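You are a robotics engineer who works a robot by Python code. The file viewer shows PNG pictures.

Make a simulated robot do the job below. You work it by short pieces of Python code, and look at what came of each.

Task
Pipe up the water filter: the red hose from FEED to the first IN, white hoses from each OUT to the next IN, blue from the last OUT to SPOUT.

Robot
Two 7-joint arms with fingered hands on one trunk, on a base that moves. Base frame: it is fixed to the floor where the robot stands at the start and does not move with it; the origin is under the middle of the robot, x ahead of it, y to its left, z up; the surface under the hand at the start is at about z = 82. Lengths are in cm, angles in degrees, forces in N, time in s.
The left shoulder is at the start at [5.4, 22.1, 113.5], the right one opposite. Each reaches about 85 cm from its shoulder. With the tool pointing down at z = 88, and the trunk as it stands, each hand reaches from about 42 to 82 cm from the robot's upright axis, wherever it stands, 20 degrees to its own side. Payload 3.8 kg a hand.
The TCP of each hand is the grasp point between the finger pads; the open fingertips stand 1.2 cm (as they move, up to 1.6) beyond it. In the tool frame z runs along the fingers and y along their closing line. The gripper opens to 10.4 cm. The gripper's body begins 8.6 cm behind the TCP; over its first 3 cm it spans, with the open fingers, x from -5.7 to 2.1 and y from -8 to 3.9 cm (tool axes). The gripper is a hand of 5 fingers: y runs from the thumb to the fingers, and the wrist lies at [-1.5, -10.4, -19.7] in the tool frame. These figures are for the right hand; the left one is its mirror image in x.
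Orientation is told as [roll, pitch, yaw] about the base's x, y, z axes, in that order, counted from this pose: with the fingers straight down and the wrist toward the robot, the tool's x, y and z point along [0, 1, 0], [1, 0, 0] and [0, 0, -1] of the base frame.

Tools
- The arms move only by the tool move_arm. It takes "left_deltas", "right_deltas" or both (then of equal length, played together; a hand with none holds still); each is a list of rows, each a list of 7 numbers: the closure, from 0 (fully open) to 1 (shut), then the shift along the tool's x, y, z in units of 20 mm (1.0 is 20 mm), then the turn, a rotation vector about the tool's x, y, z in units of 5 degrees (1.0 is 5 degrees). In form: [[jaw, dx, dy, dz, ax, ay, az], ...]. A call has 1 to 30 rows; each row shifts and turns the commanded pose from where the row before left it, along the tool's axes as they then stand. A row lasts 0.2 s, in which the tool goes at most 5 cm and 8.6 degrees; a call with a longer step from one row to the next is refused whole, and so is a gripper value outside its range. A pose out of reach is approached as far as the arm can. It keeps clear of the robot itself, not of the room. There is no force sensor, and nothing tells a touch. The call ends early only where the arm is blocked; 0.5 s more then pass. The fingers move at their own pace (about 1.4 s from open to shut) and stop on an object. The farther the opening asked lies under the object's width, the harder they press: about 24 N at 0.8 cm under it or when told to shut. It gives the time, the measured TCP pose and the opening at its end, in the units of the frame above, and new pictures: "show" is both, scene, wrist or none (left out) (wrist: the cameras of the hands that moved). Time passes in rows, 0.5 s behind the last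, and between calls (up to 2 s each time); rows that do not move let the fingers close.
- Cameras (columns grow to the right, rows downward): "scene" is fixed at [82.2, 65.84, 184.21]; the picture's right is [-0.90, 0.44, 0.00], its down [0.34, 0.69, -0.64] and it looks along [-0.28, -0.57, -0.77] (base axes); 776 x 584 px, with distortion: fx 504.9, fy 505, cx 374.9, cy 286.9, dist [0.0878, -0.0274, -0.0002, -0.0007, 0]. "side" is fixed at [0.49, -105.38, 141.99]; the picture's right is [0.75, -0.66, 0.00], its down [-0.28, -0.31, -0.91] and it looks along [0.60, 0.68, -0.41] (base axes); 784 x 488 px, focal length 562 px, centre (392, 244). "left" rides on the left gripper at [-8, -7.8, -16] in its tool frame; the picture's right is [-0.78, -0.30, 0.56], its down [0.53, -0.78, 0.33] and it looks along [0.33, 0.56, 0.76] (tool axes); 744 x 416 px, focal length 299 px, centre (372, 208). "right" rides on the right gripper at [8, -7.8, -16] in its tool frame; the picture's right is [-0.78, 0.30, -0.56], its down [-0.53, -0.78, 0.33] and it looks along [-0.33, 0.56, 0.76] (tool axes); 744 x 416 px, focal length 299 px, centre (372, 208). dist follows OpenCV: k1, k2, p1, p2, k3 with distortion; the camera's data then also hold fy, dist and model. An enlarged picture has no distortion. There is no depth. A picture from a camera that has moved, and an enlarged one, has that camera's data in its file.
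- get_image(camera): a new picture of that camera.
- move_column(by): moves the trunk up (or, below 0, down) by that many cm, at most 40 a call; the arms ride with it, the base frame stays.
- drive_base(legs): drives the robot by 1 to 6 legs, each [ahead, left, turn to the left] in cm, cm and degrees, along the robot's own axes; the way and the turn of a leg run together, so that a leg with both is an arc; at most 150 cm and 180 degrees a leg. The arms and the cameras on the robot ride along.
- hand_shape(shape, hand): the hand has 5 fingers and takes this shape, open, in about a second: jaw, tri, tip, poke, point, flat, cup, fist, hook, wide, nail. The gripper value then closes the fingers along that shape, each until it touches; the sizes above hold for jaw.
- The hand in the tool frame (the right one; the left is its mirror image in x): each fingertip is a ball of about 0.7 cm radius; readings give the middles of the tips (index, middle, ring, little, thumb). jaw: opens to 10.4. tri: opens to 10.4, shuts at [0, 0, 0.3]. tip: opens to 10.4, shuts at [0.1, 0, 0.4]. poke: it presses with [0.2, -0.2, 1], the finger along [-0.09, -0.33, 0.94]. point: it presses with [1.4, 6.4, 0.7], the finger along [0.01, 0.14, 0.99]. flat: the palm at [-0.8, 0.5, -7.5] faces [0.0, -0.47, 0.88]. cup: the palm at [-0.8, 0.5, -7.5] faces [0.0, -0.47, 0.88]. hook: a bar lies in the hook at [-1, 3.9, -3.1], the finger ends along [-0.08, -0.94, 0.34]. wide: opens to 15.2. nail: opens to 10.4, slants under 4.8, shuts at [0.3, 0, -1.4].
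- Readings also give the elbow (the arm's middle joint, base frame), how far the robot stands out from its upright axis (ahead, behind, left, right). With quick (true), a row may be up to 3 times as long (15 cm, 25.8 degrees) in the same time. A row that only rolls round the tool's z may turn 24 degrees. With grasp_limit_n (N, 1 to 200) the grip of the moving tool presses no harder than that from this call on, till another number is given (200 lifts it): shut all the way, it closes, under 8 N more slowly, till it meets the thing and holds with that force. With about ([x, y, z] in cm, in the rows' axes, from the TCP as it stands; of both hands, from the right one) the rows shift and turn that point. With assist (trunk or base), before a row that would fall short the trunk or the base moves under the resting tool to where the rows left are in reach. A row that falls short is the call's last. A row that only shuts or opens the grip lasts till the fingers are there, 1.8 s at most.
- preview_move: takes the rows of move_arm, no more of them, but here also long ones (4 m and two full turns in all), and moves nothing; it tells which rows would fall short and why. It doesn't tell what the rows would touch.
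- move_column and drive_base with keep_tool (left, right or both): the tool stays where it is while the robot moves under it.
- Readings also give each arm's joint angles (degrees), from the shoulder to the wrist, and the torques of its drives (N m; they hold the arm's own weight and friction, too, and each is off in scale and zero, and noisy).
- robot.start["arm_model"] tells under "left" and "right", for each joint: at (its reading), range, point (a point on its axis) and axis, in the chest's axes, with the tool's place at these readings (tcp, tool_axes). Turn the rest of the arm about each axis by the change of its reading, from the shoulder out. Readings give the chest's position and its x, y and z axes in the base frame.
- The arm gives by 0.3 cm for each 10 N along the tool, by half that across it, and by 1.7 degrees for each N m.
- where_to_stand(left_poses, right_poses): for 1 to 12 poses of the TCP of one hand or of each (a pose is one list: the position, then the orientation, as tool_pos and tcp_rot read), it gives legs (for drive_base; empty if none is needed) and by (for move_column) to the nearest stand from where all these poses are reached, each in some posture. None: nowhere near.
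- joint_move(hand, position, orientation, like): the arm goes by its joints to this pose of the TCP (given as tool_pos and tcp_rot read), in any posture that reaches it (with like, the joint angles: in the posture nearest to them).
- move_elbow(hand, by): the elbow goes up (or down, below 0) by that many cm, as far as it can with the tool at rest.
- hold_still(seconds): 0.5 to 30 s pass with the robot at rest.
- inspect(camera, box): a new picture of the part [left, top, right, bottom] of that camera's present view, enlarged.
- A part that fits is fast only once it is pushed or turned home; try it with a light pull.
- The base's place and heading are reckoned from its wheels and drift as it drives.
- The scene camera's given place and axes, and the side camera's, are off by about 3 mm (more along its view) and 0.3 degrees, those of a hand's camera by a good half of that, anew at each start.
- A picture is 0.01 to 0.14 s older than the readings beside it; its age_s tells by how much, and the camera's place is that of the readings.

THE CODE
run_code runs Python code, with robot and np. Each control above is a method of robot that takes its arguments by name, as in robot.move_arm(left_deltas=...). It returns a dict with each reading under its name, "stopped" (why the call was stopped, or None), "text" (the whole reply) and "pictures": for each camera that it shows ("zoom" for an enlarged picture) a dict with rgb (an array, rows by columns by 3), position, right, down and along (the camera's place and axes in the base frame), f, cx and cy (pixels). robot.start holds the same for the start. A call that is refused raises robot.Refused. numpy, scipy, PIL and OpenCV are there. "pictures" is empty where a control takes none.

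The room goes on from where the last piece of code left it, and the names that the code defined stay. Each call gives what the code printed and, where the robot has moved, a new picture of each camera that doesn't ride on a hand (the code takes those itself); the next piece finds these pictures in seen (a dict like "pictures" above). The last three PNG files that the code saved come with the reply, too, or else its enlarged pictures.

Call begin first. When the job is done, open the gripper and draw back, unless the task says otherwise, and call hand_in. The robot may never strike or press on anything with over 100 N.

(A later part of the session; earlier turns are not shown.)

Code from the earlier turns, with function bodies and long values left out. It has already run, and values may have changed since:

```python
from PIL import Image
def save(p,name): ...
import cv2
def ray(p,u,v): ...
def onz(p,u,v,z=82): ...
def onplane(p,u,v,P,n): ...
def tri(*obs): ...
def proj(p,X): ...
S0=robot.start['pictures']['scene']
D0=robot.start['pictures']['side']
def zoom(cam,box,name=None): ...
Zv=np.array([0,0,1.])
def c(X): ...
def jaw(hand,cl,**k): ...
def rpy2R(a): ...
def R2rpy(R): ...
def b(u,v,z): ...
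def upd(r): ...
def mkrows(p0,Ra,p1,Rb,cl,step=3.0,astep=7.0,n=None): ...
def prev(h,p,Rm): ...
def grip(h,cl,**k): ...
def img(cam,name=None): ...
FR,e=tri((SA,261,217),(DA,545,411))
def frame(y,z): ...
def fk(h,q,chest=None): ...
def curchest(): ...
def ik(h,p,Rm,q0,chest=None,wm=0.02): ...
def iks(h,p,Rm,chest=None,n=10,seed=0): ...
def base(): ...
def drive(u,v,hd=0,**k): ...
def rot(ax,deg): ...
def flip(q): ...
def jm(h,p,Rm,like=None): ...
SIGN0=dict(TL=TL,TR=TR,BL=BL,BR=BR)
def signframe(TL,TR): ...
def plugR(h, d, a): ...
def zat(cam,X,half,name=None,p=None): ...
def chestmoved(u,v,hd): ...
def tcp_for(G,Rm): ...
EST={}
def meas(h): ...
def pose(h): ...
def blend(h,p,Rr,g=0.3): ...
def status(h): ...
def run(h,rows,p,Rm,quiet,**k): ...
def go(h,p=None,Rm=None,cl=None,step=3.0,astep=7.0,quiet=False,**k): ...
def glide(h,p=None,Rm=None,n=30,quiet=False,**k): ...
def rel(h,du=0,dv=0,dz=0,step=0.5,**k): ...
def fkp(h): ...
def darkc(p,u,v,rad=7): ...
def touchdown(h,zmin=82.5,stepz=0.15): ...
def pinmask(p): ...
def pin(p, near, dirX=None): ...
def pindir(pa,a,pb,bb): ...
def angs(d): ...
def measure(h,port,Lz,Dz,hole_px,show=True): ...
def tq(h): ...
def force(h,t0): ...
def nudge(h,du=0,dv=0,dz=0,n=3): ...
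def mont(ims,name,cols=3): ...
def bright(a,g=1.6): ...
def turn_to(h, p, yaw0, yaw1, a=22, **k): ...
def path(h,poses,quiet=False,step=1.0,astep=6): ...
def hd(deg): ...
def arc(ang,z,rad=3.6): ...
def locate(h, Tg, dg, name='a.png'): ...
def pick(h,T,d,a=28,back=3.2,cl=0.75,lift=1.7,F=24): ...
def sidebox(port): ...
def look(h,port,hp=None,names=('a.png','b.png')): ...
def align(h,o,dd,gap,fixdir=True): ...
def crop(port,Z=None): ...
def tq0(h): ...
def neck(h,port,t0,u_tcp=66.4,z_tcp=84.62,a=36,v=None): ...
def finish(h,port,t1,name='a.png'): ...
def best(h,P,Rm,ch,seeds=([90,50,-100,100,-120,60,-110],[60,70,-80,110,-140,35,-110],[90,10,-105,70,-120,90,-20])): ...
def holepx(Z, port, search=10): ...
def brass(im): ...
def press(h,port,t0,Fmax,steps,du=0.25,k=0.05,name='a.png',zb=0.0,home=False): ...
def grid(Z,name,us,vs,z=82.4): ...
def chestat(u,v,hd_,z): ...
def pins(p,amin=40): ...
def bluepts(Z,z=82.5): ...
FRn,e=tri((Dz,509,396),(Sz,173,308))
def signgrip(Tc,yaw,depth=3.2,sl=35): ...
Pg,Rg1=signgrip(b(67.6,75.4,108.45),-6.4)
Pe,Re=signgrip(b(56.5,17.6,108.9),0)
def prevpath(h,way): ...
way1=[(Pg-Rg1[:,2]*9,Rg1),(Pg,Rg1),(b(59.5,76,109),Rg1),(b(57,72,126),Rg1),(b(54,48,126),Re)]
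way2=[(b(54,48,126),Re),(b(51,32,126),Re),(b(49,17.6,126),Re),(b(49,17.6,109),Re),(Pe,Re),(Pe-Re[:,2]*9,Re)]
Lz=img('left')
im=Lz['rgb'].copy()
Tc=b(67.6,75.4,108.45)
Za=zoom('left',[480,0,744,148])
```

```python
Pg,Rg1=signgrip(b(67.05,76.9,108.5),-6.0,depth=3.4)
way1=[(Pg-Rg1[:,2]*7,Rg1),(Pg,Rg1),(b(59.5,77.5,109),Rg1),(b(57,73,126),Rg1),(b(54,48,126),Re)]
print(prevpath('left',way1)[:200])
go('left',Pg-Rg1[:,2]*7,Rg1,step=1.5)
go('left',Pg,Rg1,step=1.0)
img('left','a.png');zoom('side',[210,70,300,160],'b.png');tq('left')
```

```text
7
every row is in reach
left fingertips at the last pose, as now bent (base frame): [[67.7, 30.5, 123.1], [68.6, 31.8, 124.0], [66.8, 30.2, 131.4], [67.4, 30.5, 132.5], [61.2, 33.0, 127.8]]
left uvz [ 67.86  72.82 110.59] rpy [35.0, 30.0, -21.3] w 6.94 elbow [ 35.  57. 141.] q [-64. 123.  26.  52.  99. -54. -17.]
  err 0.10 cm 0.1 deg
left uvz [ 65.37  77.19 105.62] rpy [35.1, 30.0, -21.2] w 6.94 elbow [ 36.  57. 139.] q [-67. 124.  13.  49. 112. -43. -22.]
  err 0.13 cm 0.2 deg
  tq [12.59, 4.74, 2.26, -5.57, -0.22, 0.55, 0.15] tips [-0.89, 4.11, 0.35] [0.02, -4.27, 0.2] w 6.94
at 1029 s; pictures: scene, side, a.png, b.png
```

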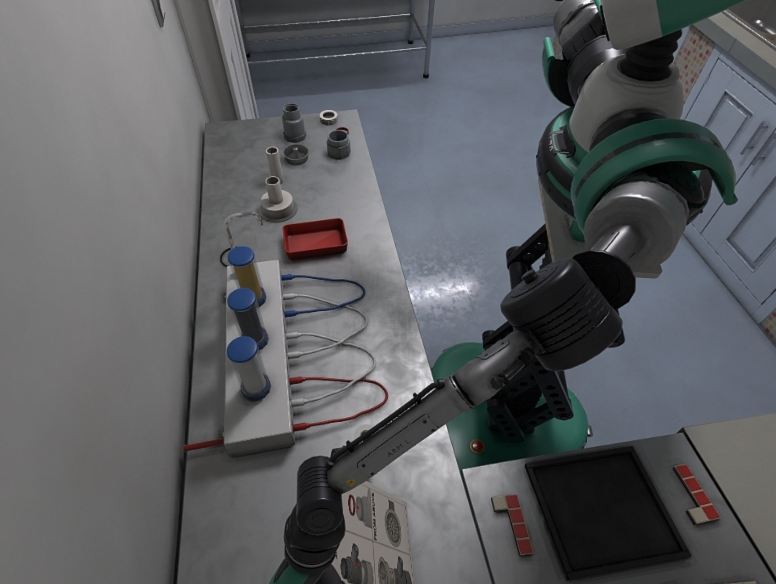

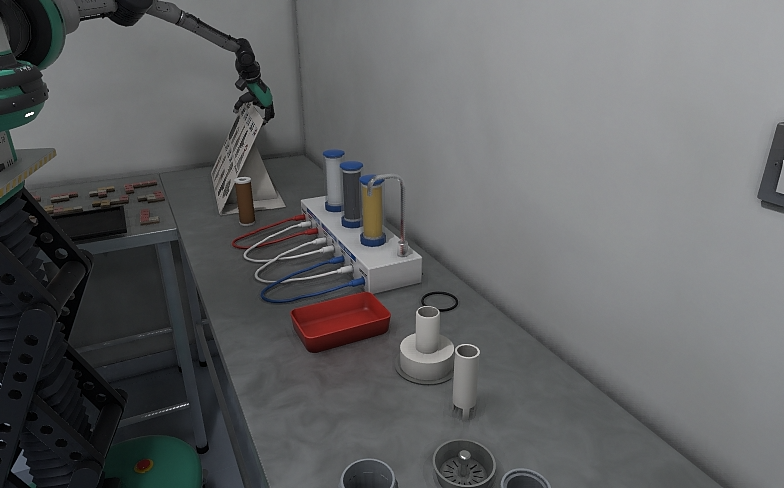

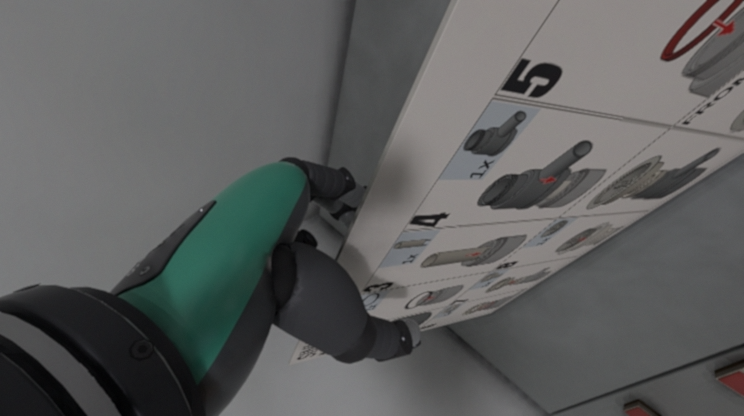

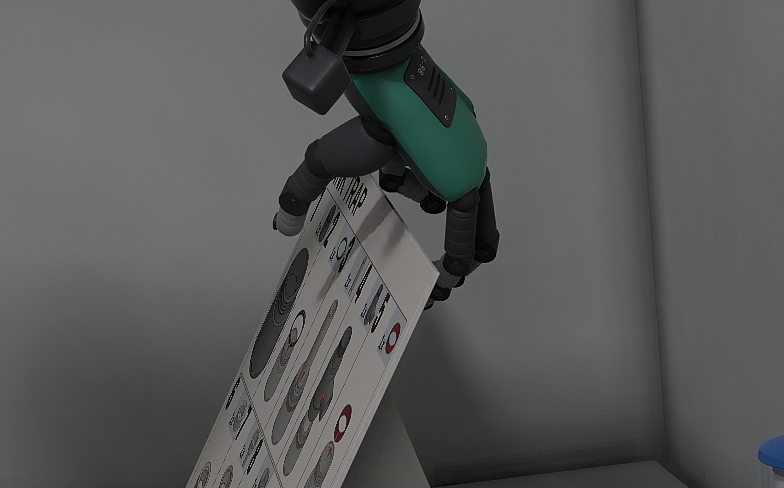

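```python
grip('left',0.85,grasp_limit_n=200);grip('left',1.0,grasp_limit_n=200)
img('left','a.png');tq('left')
glide('left',Pg+b(-5.0,0.5,3.2),Rg1,n=14)
glide('left',Pg+b(-6.0,0.6,7),Rg1,n=10)
img('left','b.png');zoom('side',[170,60,330,240],'c.png');tq('left')
```

```text
left width 1.61 [[-0.83, 0.93, 0.2], [0.91, 1.02, 0.11], [2.54, -0.71, -5.83], [3.53, -0.74, -6.5], [-0.1, -0.71, -0.05]]
left width 0.85 [[-0.7, 0.59, 0.17], [1.07, 0.64, 0.32], [2.49, -0.62, -6.11], [3.49, -0.85, -6.72], [0.02, -0.69, 0.03]]
  tq [12.78, 4.42, 3.61, -5.6, -0.24, 0.42, 0.16] tips [-0.7, 0.59, 0.17] [0.02, -0.69, 0.03] w 0.85
left uvz [ 60.33  77.61 108.59] rpy [35.0, 30.0, -21.3] w 0.51 elbow [ 31.  60. 145.] q [-39. 120.  -8.  70. 102. -43. -13.]
  err 0.17 cm 0.1 deg
left uvz [ 59.38  77.71 112.66] rpy [35.0, 29.8, -21.1] w 0.41 elbow [ 29.  61. 146.] q [-27. 120. -14.  74. 101. -47. -15.]
  err 0.11 cm 0.4 deg
  tq [9.18, 13.97, 5.14, -5.65, -0.52, 0.26, -0.01] tips [-0.81, 0.67, 0.13] [-0.16, -0.77, 0.11] w 0.41
at 1037 s; pictures: scene, side, a.png, b.png, c.png
```

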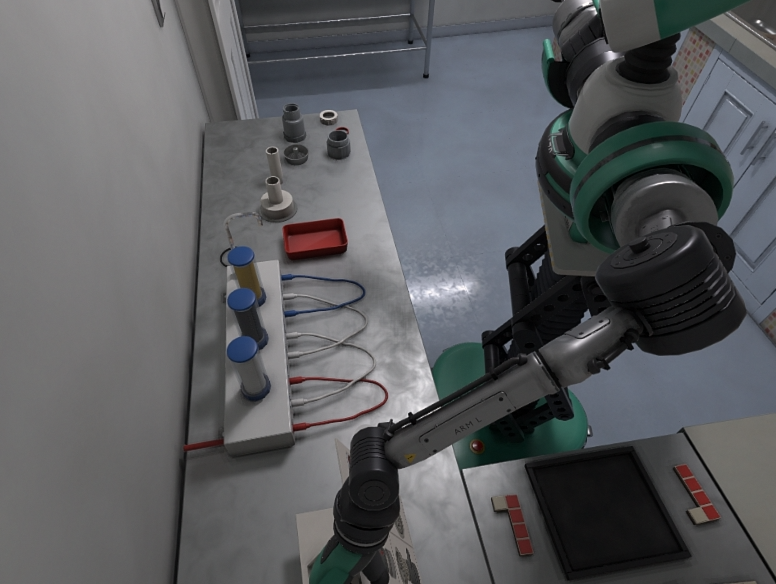

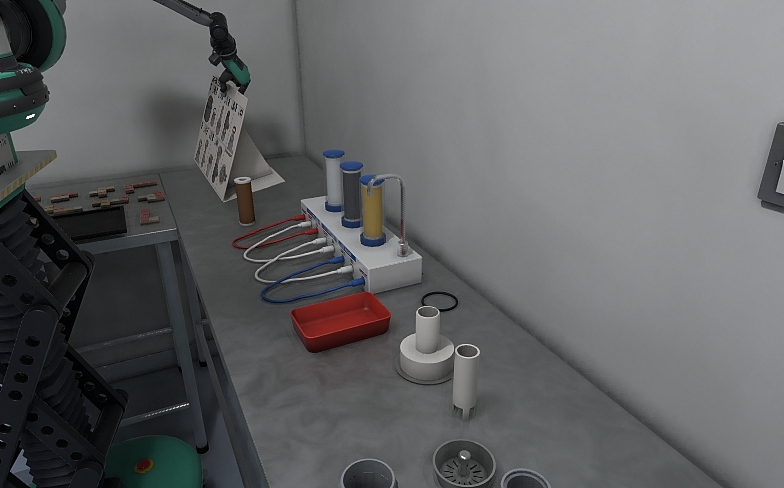

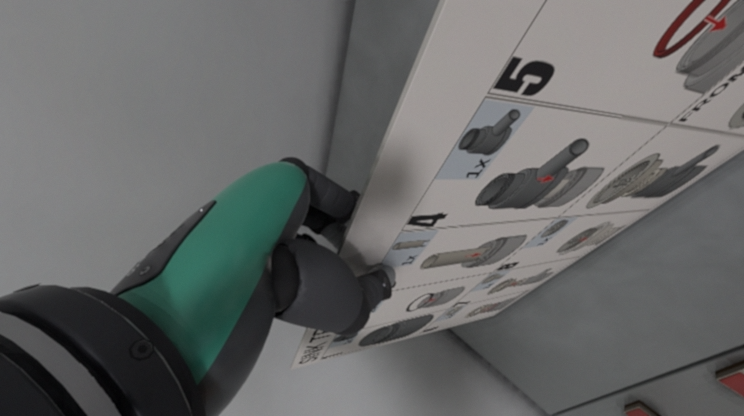

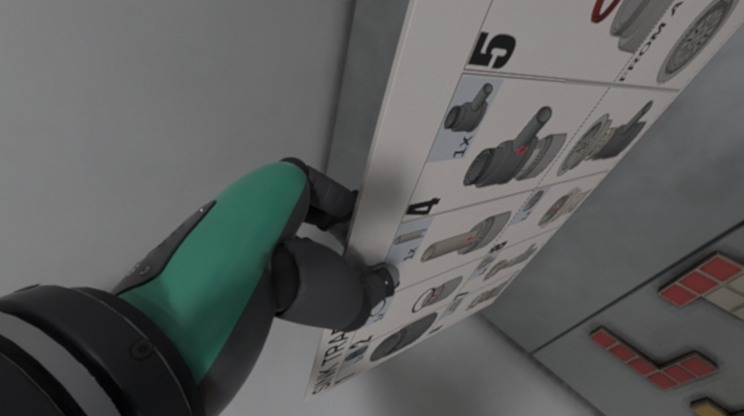

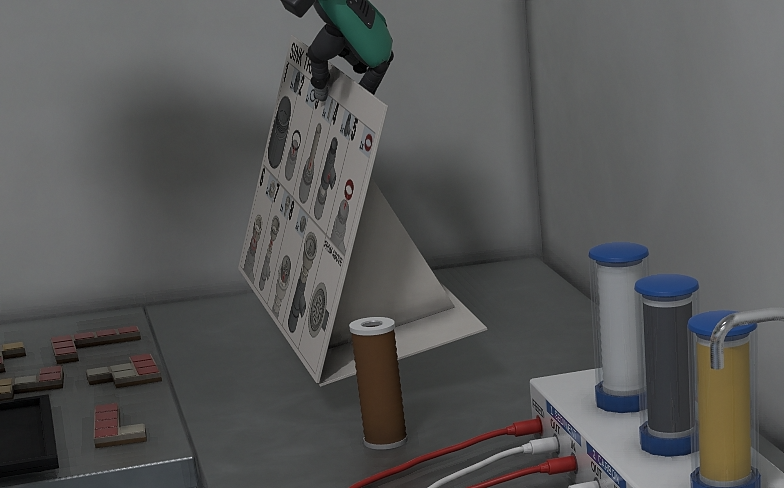

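```python
Rc1=rot(Zv,-2)@Rg1
t=prevpath('left',[(b(57,77,126.5),Rc1),(b(54,50,126.5),Rc1)]);print(t[:150])
assert 'every row is in reach' in t
ok=glide('left',b(57,77,126.5),Rc1,n=16)
zoom('side',[150,0,350,240],'a.png')
assert ok
ok=glide('left',b(54,50,126.5),Rc1,n=30)
assert ok
drive(4,-20,-15,keep_tool='left');EST.clear();status('left');tq('left')
img('left','b.png')
print(prevpath('left',[(b(49,19,126.5),Rc1),(b(49,19,109.5),Rc1),(b(54.5,19,106.8),Re),(b(54.5,19,106.8)-Re[:,2]*9,Re)])[:300])
```

```text
4
every row is in reach
left fingertips at the last pose, as now bent (base frame): [[65.4, 33.2, 125.5], [66.0, 34.4, 126.4], [67.4, 31.0, 132.4], [68.
left uvz [ 57.06  76.89 126.41] rpy [35.0, 30.2, -23.4] w 0.51 elbow [ 24.  60. 153.] q [ -4. 128. -22.  79. 107. -59. -25.]
  err 0.15 cm 0.2 deg
left uvz [ 54.01  50.03 126.43] rpy [35.0, 30.2, -23.4] w 0.45 elbow [ 25.  57. 155.] q [-10. 133.   8. 111.  99. -77.  17.]
  err 0.08 cm 0.2 deg
base (array([  4.14, -20.2 ]), np.float64(-14.5)) [38.4, 35.5, 83.3, 57.3]
left uvz [ 53.36  50.57 126.41] rpy [34.9, 30.1, -22.7] w 0.32 elbow [ 22.  27. 145.] q [ -8. 110.  -5.  55.  94. -68. -44.]
  tq [7.54, 17.89, 6.41, -3.13, -0.46, 0.7, 0.01] tips [-0.72, 0.51, 0.18] [-0.21, -0.78, 0.17] w 0.32
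7
every row is in reach
left fingertips at the last pose, as now bent (base frame): [[59.8, -2.6, 112.5], [60.3, -1.5, 113.2], [62.3, -4.6, 119.3], [62.9, -4.1, 120.3], [59.0, -2.0, 113.4]]
at 1056 s; pictures: scene, side, a.png, b.png
```

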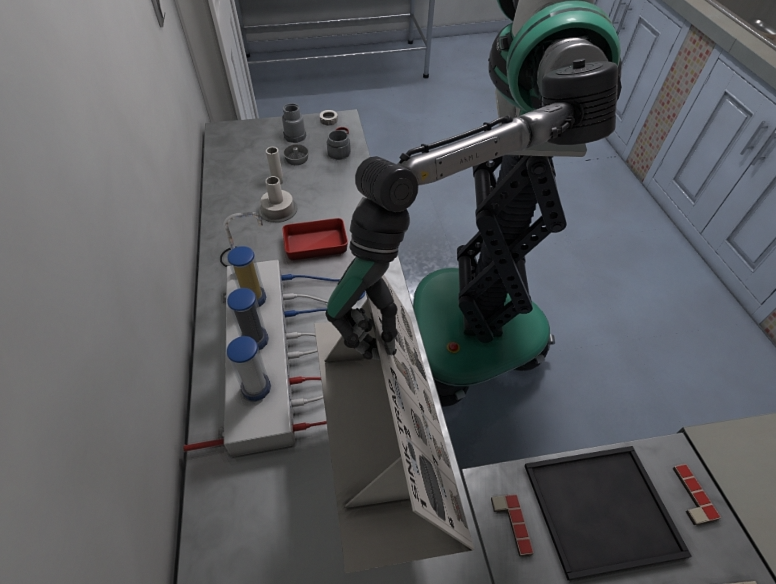

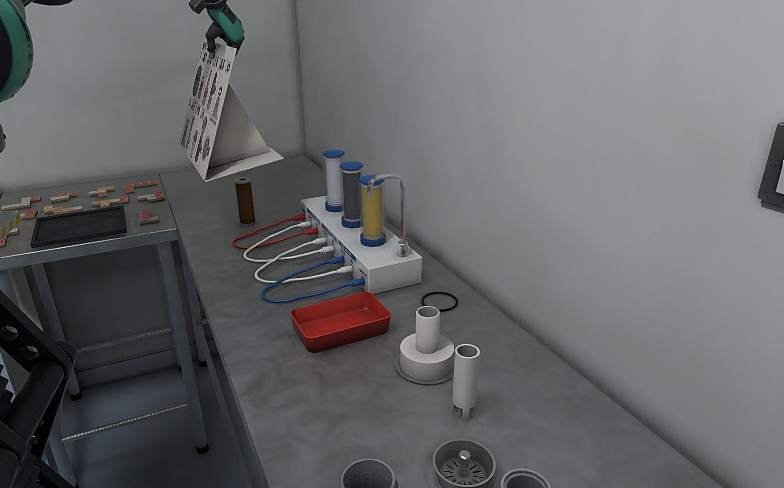

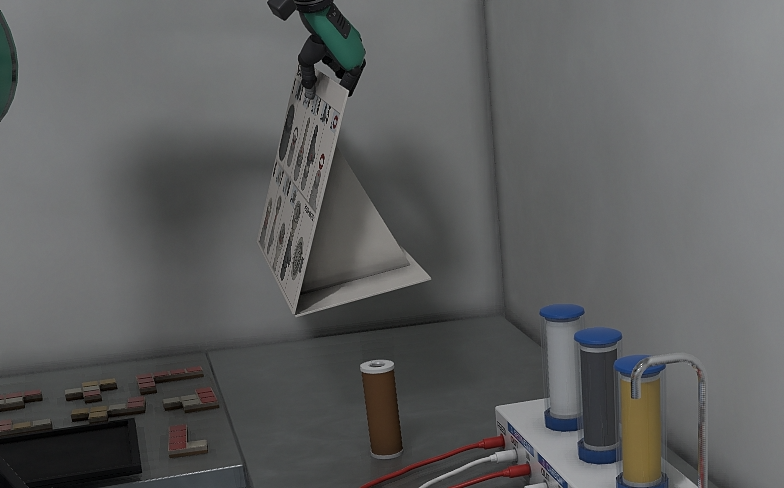

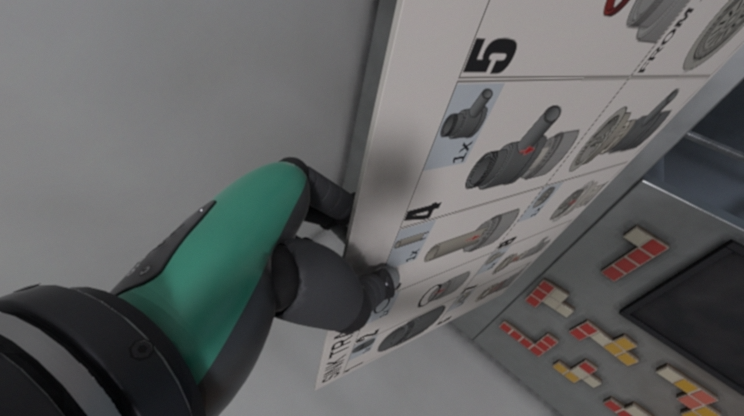

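```python
ok=glide('left',b(49.5,18.3,125.5),Rc1,n=30);assert ok
ok=glide('left',b(49.5,18.3,114),Rc1,n=16)
Dz=zoom('side',[170,100,370,330],'a.png');Sz=zoom('scene',[270,170,470,450],'b.png')
```

```text
left uvz [ 49.65  18.33 125.51] rpy [35.3, 29.9, -23.2] w 0.33 elbow [ 19.  24. 152.] q [  1. 124.  -2. 114.  91. -79.  13.]
  err 0.16 cm 0.3 deg
left uvz [ 49.41  18.16 114.  ] rpy [35.2, 30.0, -23.3] w 0.48 elbow [ 23.  24. 149.] q [-12. 120.  -5. 118.  78. -69.  25.]
  err 0.16 cm 0.2 deg
at 1065 s; pictures: scene, side, a.png, b.png
```

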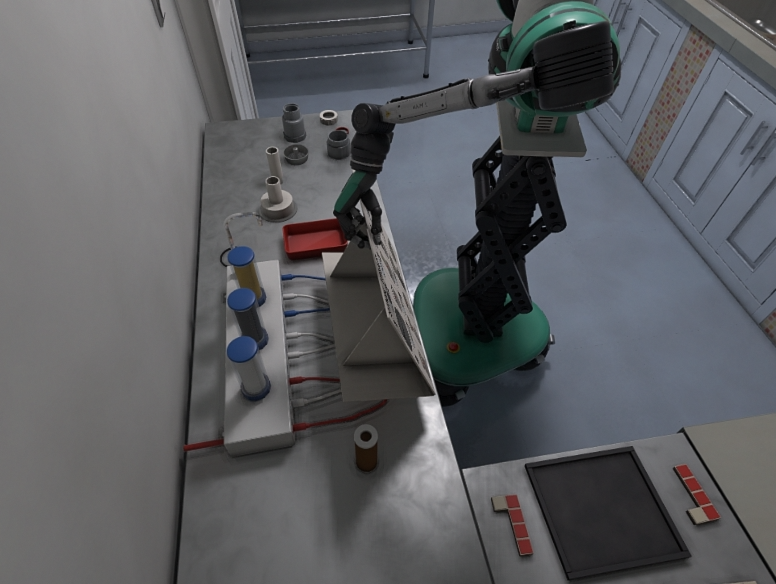

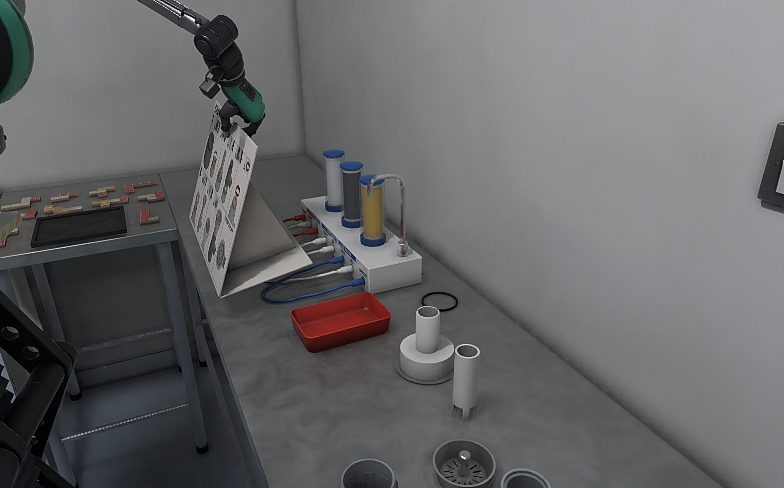

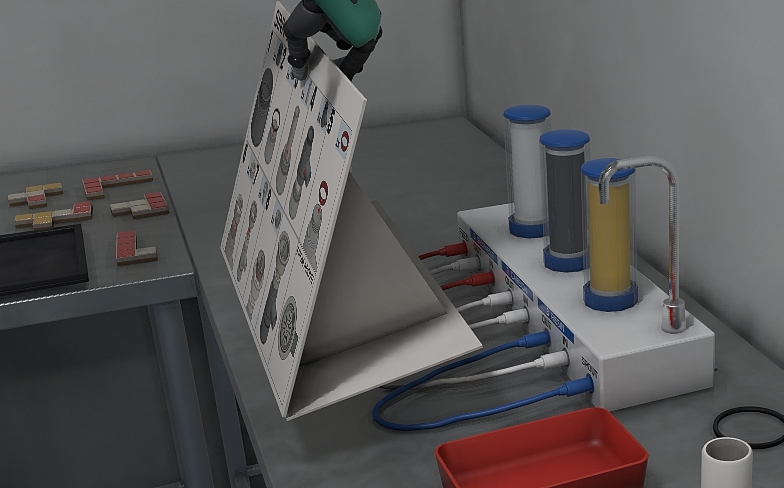

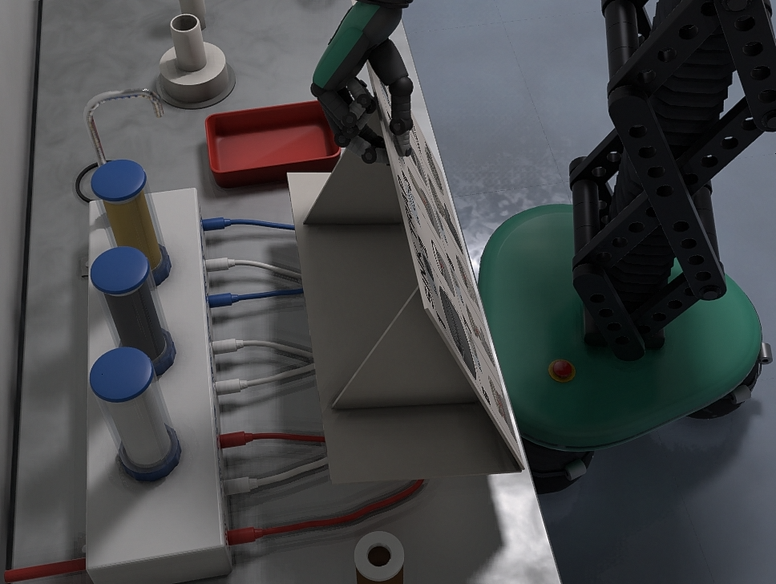

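```python
BLh,e=tri((Dz,220,249),(Sz,524,470));print('BL',c(BLh),e)
FRh,e=tri((Dz,483,347),(Sz,288,173));print('FR',c(FRh),e)
TLh,e=tri((Dz,277,2),(Sz,427,309));print('TL',c(TLh),e)
def atdist(p,px,X,L,zlo=80,zhi=120):
    zs=np.linspace(zlo,zhi,801);P=np.array([onz(p,*px,z) for z in zs]);dd=np.linalg.norm(P-X,axis=1)-L
    return [P[i] for i in range(800) if dd[i]*dd[i+1]<0]
print('BR',[c(x) for x in atdist(Dz,(286,419),BLh,42.3,80,95)],'TR',[c(x) for x in atdist(Dz,(366,99),TLh,42.1,110,122)],'FL',[c(x) for x in atdist(Sz,(331,480),BLh,19.2,85,100)])
```

```text
BL [40.43 39.12 89.5 ] [0.14, 0.14]
FR [58.56 -3.45 91.48] [0.29, 0.29]
TL [ 50.52  38.14 117.7 ] [0.06, 0.06]
BR [array([40.18, -3.15, 88.23])] TR [array([ 50.07,  -3.89, 116.6 ])] FL [array([59.06, 35.29, 86.89]), array([59.24, 38.58, 93.29])]
at 1065 s; pictures: none, as the robot has not moved
```

```python
p,Rm=pose('left');t0=tq0('left')
glide('left',p+b(2.0,-0.5,-4.3),Rm,n=12,quiet=True);print(force('left',t0));t0=tq0('left')
glide('left',p+b(2.4,-0.5,-5.8),Rm,n=8,quiet=True);print(force('left',t0))
glide('left',p+b(4.2,-0.5,-6.7),rot(Zv,2.5)@Rm,n=10);print(force('left',t0))
Dz=zoom('side',[170,100,370,330],'a.png');Sz=zoom('scene',[270,170,470,450],'b.png');zoom('side',[215,250,335,320],'c.png')
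```

```text
[-0.43 -1.39  1.88]
[ 0.21  0.8  -1.22]
left uvz [ 53.62  17.78 107.42] rpy [35.0, 29.8, -21.0] w 0.28 elbow [ 29.  21. 146.] q [-39. 123.  10. 105.  76. -62.  30.]
  err 0.13 cm 0.2 deg
[-0.08  0.83  0.51]
at 1072 s; pictures: scene, side, a.png, b.png, c.png
```

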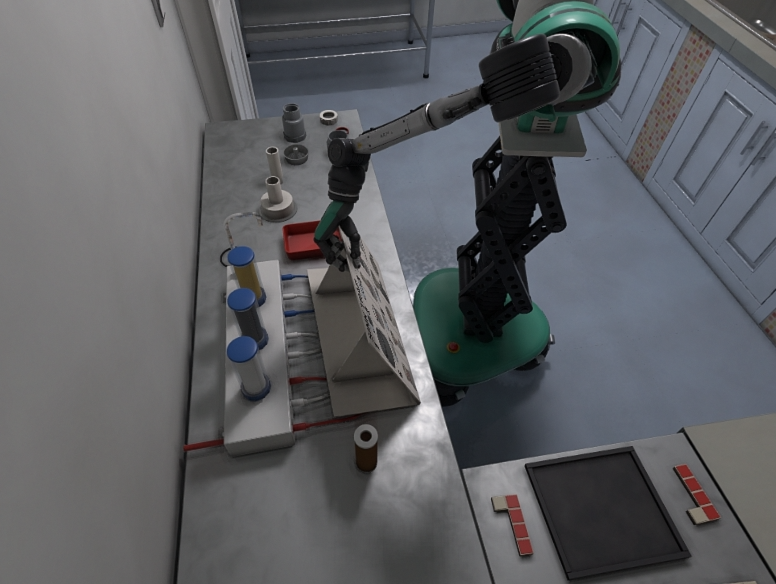

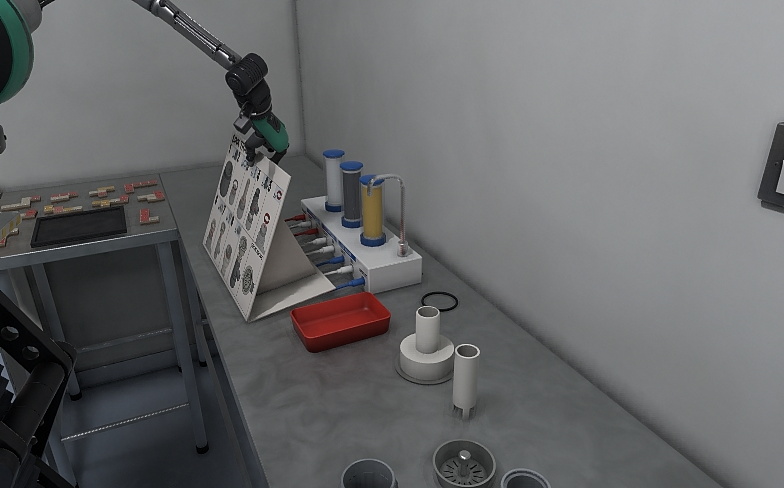

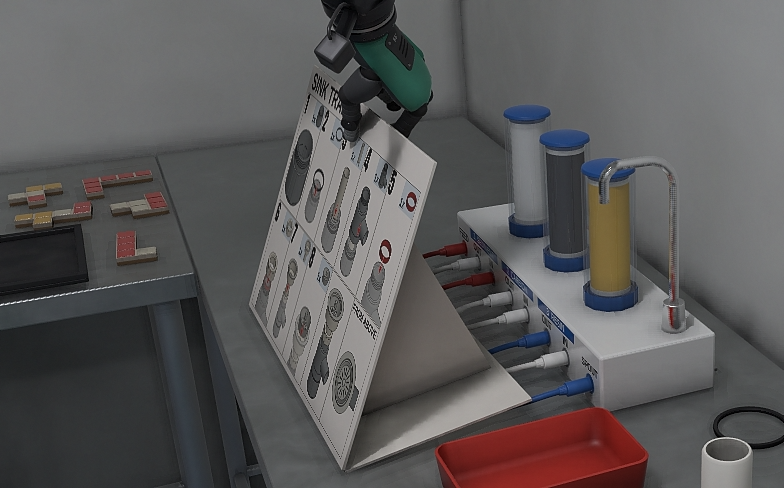

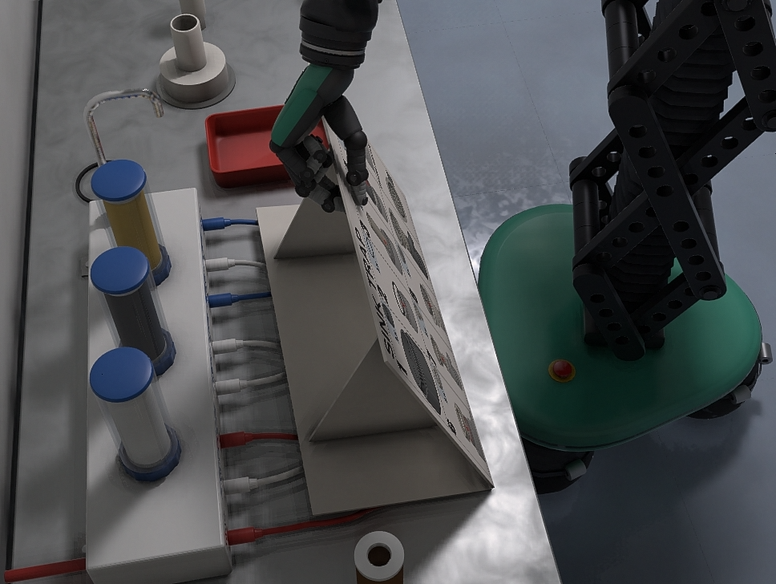

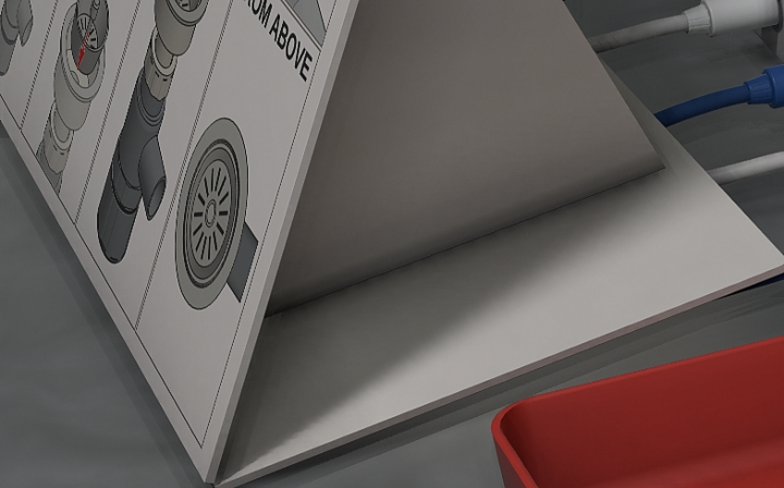

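```python
t0=tq0('left');rel('left',0.4,0,-0.45,step=0.15,quiet=True);print(force('left',t0))
grip('left',0.92);grip('left',0.85);grip('left',0.7);grip('left',0.4)
zoom('side',[170,100,370,330],'c.png')
p,Rm=pose('left');go('left',p-Rm[:,2]*9,Rm,step=1.2)
go('left',p-Rm[:,2]*9+b(-3,6,10),Rm,step=2)
Dz=zoom('side',[170,100,370,330],'a.png');Sz=zoom('scene',[270,170,470,450],'b.png')
```

```text
[-0.07 -0.35 -2.93]
left width 0.86 [[-0.86, 0.95, 0.18], [0.64, 0.62, 0.27], [2.56, -0.39, -6.5], [3.72, -0.56, -7.07], [-0.25, -0.92, 0.21]]
left width 1.61 [[-0.95, 1.41, 0.37], [0.89, 1.52, 0.34], [2.46, -0.69, -5.75], [3.66, -0.81, -6.24], [0.0, -1.62, 0.36]]
left width 3.05 [[-0.92, 2.31, 0.48], [0.89, 2.23, 0.33], [2.43, -0.68, -5.48], [3.66, -0.81, -6.24], [-0.06, -2.41, 0.35]]
left width 6.01 [[-1.0, 3.81, 0.34], [0.96, 3.76, 0.33], [2.43, -0.68, -5.48], [3.66, -0.81, -6.24], [-0.07, -3.86, 0.3]]
left uvz [ 56.97  12.26 113.14] rpy [35.0, 30.2, -21.0] w 6.01 elbow [ 31.  18. 148.] q [-42. 132.  20.  99.  87. -68.  26.]
  err 0.33 cm 0.2 deg
left uvz [ 54.24  18.3  123.24] rpy [35.0, 30.0, -21.1] w 6.03 elbow [ 24.  23. 150.] q [-17. 122.  11. 103.  88. -79.  13.]
  err 0.09 cm 0.2 deg
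at 1081 s; pictures: scene, side, c.png, a.png, b.png
```

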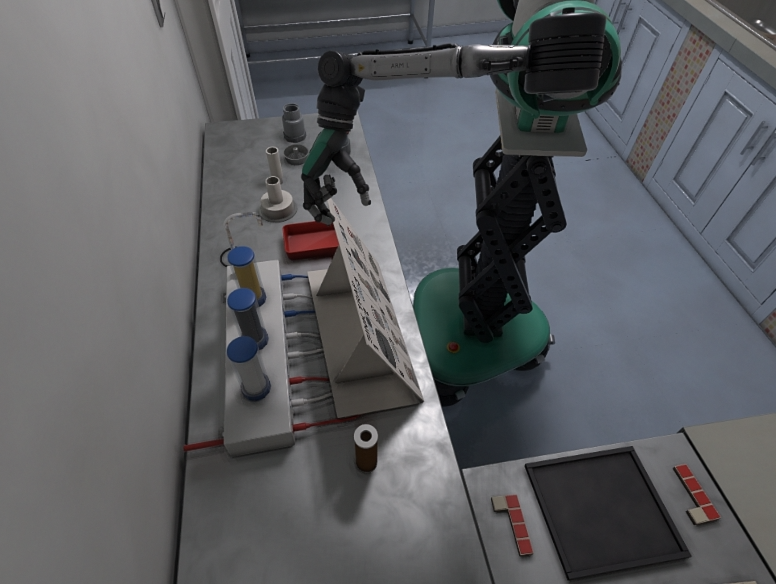

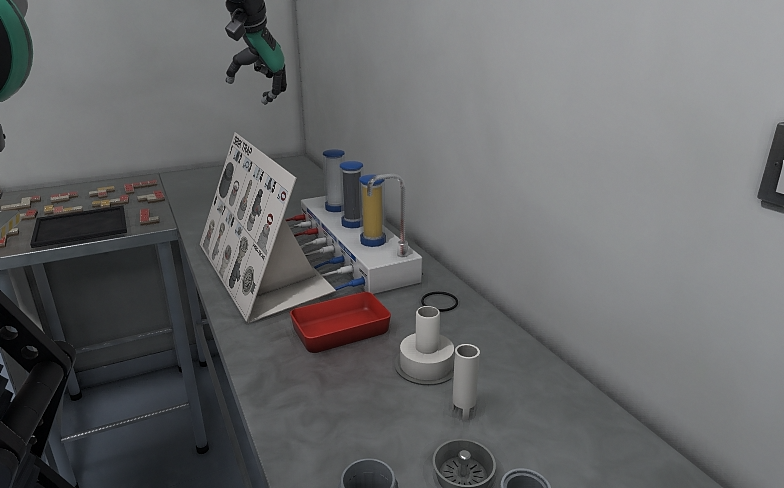

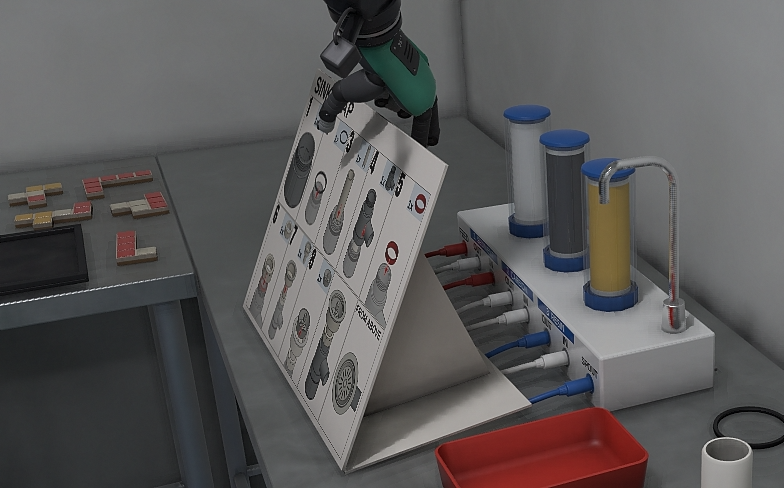

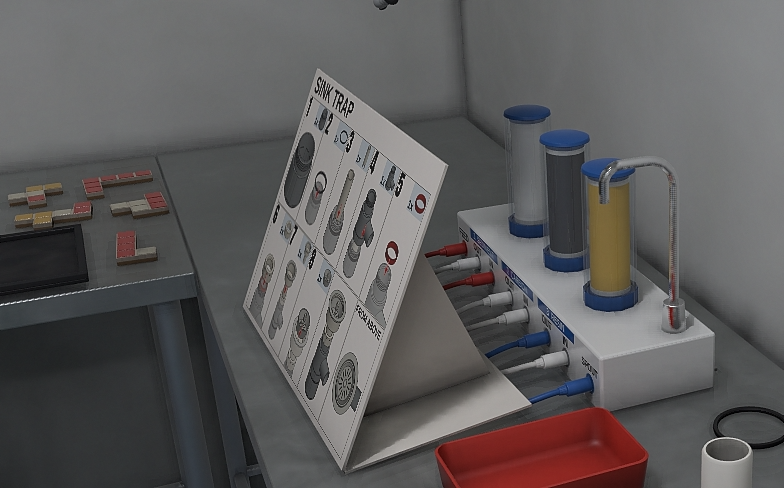

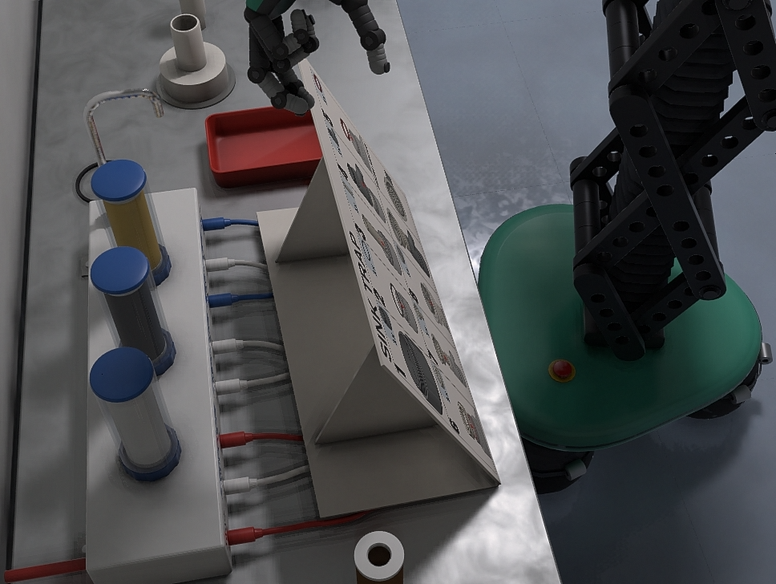

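```python
for k,dp,sp in [('TL',(318,69),(381,364)),('BL',(243,308),(500,485)),('TR',(447,165),(302,58))]:
    X,e=tri((Dz,)+dp,(Sz,)+sp);print(k,c(X),e,'moved',np.round(c(X)-c(SIGN0[k]),1))
X,e=tri((Dz,531,405),(Sz,257,212));print('FR',c(X),e,'moved',np.round(c(X)-c(FR),1))
grip('left',0.0);grip('right',0.0,grasp_limit_n=200)
go('left',b(48,30,130),step=2.5)
drive(-12,-20,-15);EST.clear()
upd(robot.hold_still(seconds=20))
Dz2=zoom('side',[170,100,370,330]);Sz2=zoom('scene',[270,170,470,450],'b.png')
zoom('side',[285,205,375,295],'a.png');zoom('scene',[262,262,342,442],'c.png')
g=lambda Z:cv2.cvtColor(np.ascontiguousarray(Z['rgb']),cv2.COLOR_RGB2GRAY)
def shift(Za,Zb,x,y,r=25):
    m=cv2.matchTemplate(g(Zb)[y-r-12:y+r+12,x-r-12:x+r+12],g(Za)[y-r:y+r,x-r:x+r],cv2.TM_CCOEFF_NORMED);_,s,_,l=cv2.minMaxLoc(m);return l[0]-12,l[1]-12,round(s,2)
print([shift(Dz,Dz2,*x) for x in [(330,95),(425,190),(345,400),(262,295)]])
```

```text
TL [ 54.07  37.45 109.95] [0.02, 0.02] moved [-3.8 -1.2  1.3]
BL [41.76 36.89 82.45] [0.14, 0.14] moved [-1.3 -1.7 -0.4]
TR [ 56.1   -2.88 109.57] [0.72, 0.72] moved [-2.   0.6  0.9]
FR [62.89 -4.18 84.5 ] [0.24, 0.24] moved [ 0.6 -0.7  1.8]
left width 10.2 [[-0.93, 5.92, 0.3], [0.75, 5.91, 0.44], [2.43, -0.68, -5.48], [3.66, -0.81, -6.24], [-0.04, -5.92, 0.16]]
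right width 9.75 [[0.01, 5.9, 0.16], [-0.88, -0.29, -4.79], [-2.5, -0.69, -5.5], [-3.66, -0.77, -6.23], [0.01, -5.93, 0.16]]
left uvz [ 47.95  30.08 129.75] rpy [34.9, 30.1, -21.2] w 10.2 elbow [ 14.  28. 148.] q [ 26. 117. -22. 104.  86. -85.  -7.]
  err 0.27 cm 0.2 deg
base (array([-11.59, -20.04]), np.float64(-14.3)) [38.7, 36.4, 62.5, 57.4]
[(0, 0, 1.0), (0, 0, 1.0), (0, 0, 1.0), (0, 0, 1.0)]
at 1115 s; pictures: scene, side, b.png, a.png, c.png
```

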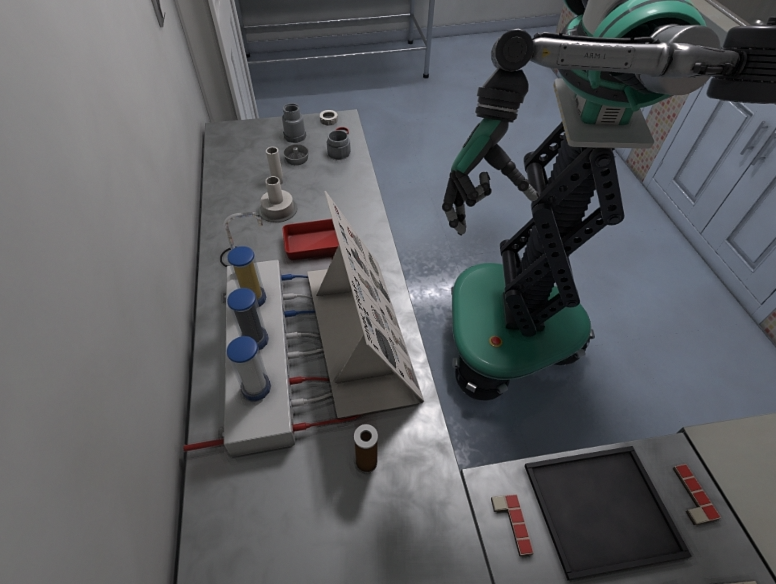

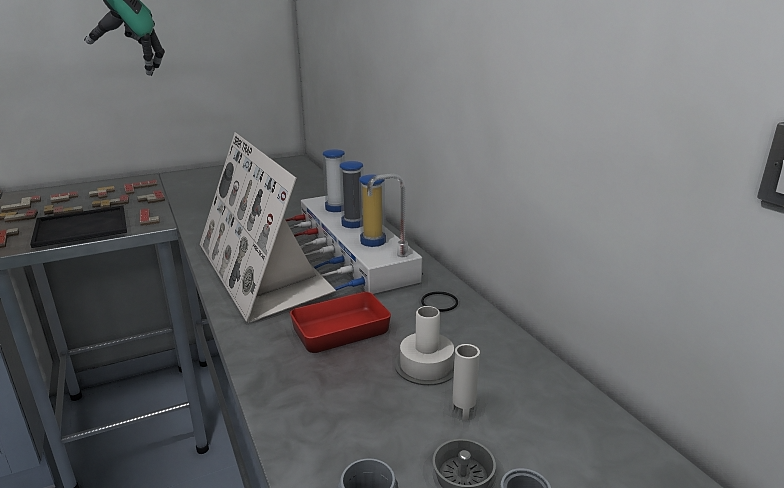

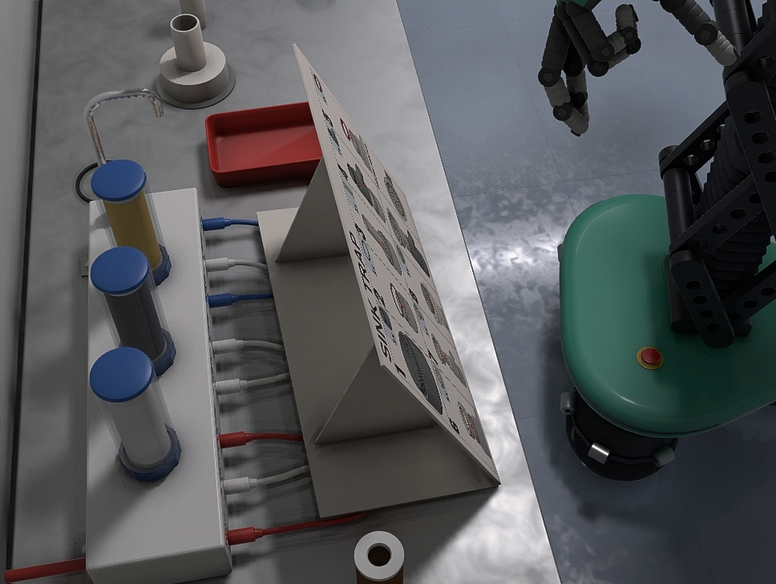

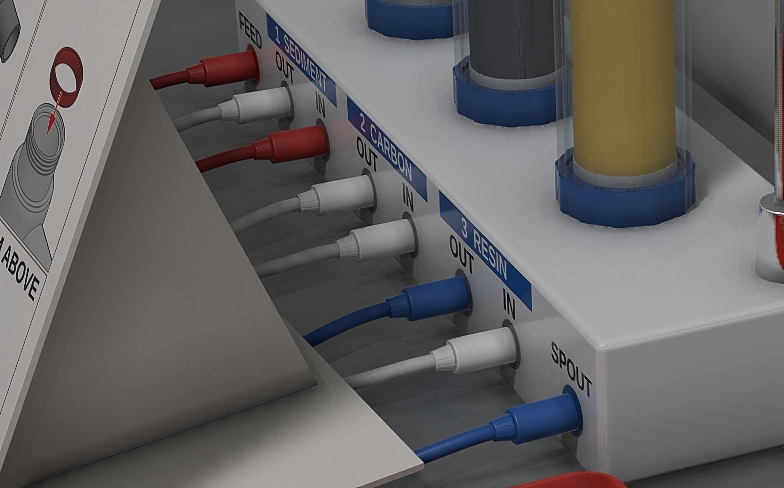

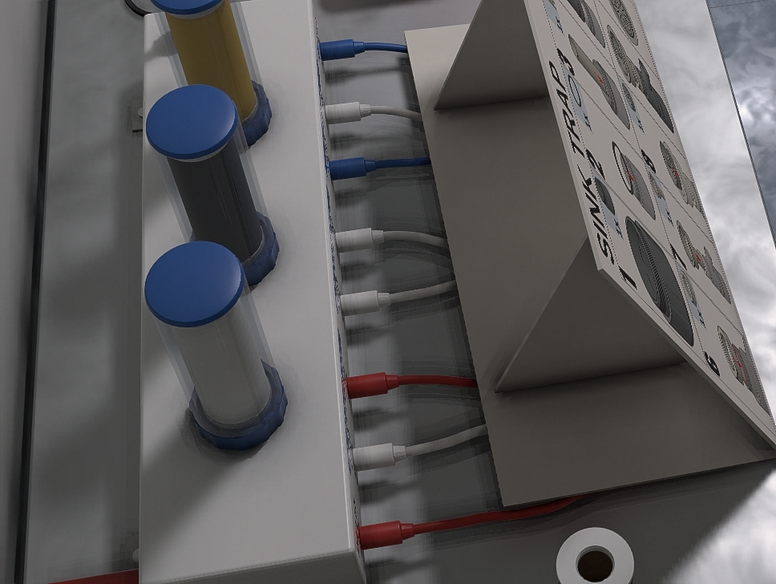

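```python
Sn=img('scene');Dn=img('side')
print('scene',{k:shift(S0,Sn,*x,r=14) for k,x in dict(tray=(295,243),cartridge=(366,450),drain=(278,203),pipe=(273,160),strainer=(296,154),socket=(338,144),tall=(293,122),nut=(328,117),filter=(243,352),tetrisL=(512,520),blacktray=(535,470)).items()})
print('side',{k:shift(D0,Dn,*x,r=14) for k,x in dict(tray=(375,310),drain=(428,345),pipe=(466,360),oring=(440,301),spout=(400,245),tetris=(148,217)).items()})
mont([crop(p) for p in ['FEED','OUT1','IN1','OUT2','IN2','OUT3','IN3','SPOUT']],'a.png',4)
Image.fromarray(np.hstack([S0['rgb'][80:500,170:480],Sn['rgb'][80:500,170:480]])).resize((1240,840)).save('b.png')
```

```text
scene {'tray': (0, 0, 1.0), 'cartridge': (0, 0, 0.97), 'drain': (0, 0, 0.96), 'pipe': (0, 0, 1.0), 'strainer': (-2, 0, 0.43), 'socket': (3, -4, 0.41), 'tall': (0, 0, 1.0), 'nut': (0, 0, 0.32), 'filter': (0, 0, 0.82), 'tetrisL': (1, 0, 0.69), 'blacktray': (0, 0, 0.96)}
side {'tray': (0, 0, 0.99), 'drain': (0, 0, 0.94), 'pipe': (0, 0, 1.0), 'oring': (0, 0, 1.0), 'spout': (0, 0, 0.99), 'tetris': (0, 0, 0.57)}
at 1122 s; pictures: a.png, b.png
```

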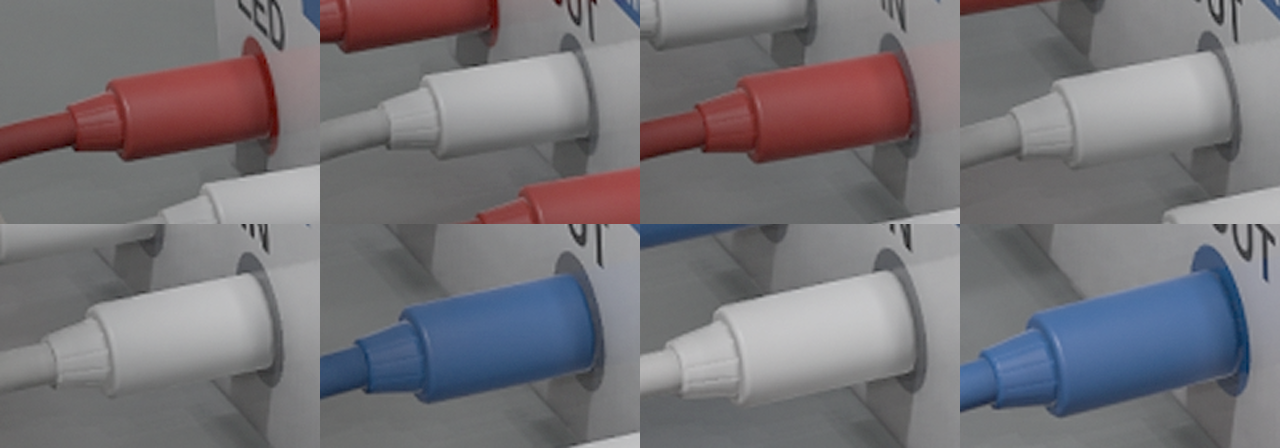

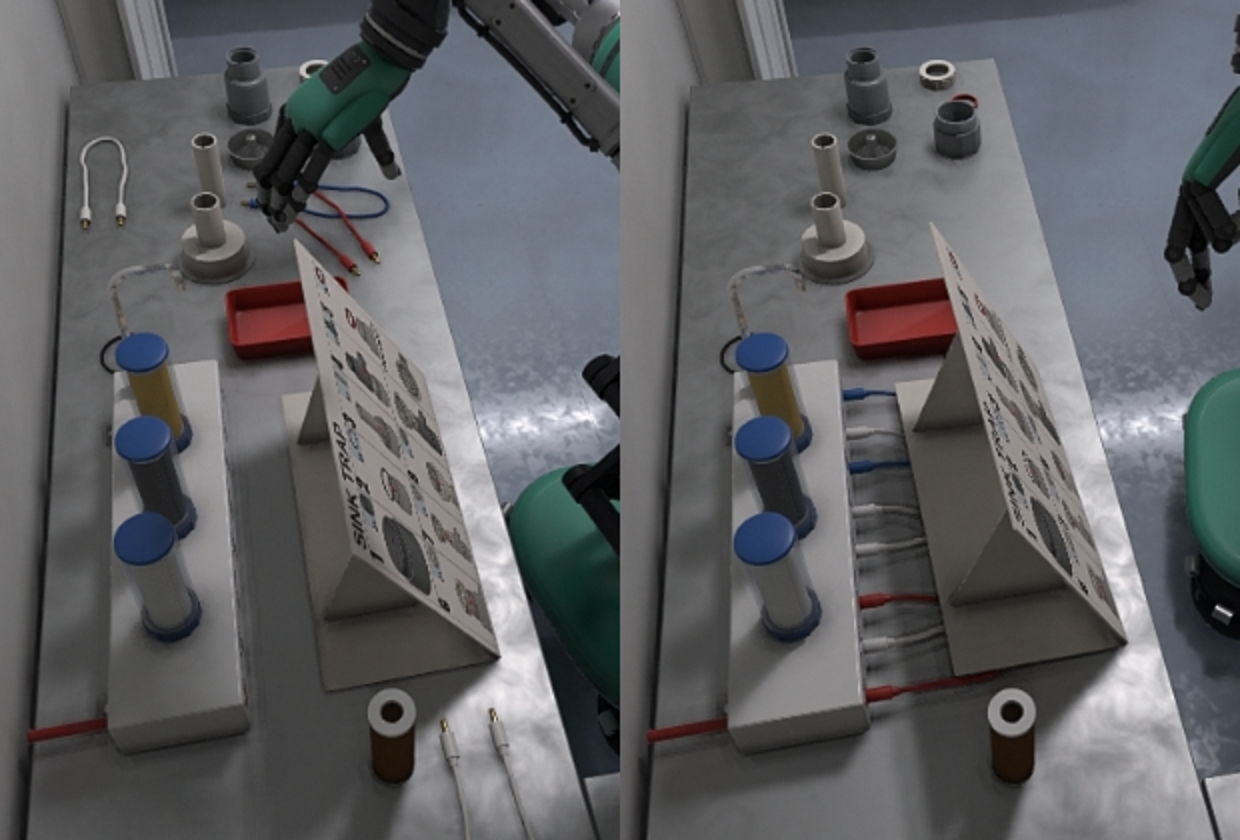

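```python
a1=np.hstack([S0['rgb'][420:584,460:776],Sn['rgb'][420:584,460:776]]);a2=np.hstack([D0['rgb'][160:270,0:316],Dn['rgb'][160:270,0:316]]);a3=np.hstack([D0['rgb'][400:488,300:616],Dn['rgb'][400:488,300:616]])
Image.fromarray(bright(np.vstack([a1,a2,a3]),1.3)).resize((1264,724)).save('a.png')
```

```text
at 1122 s; pictures: a.png
```

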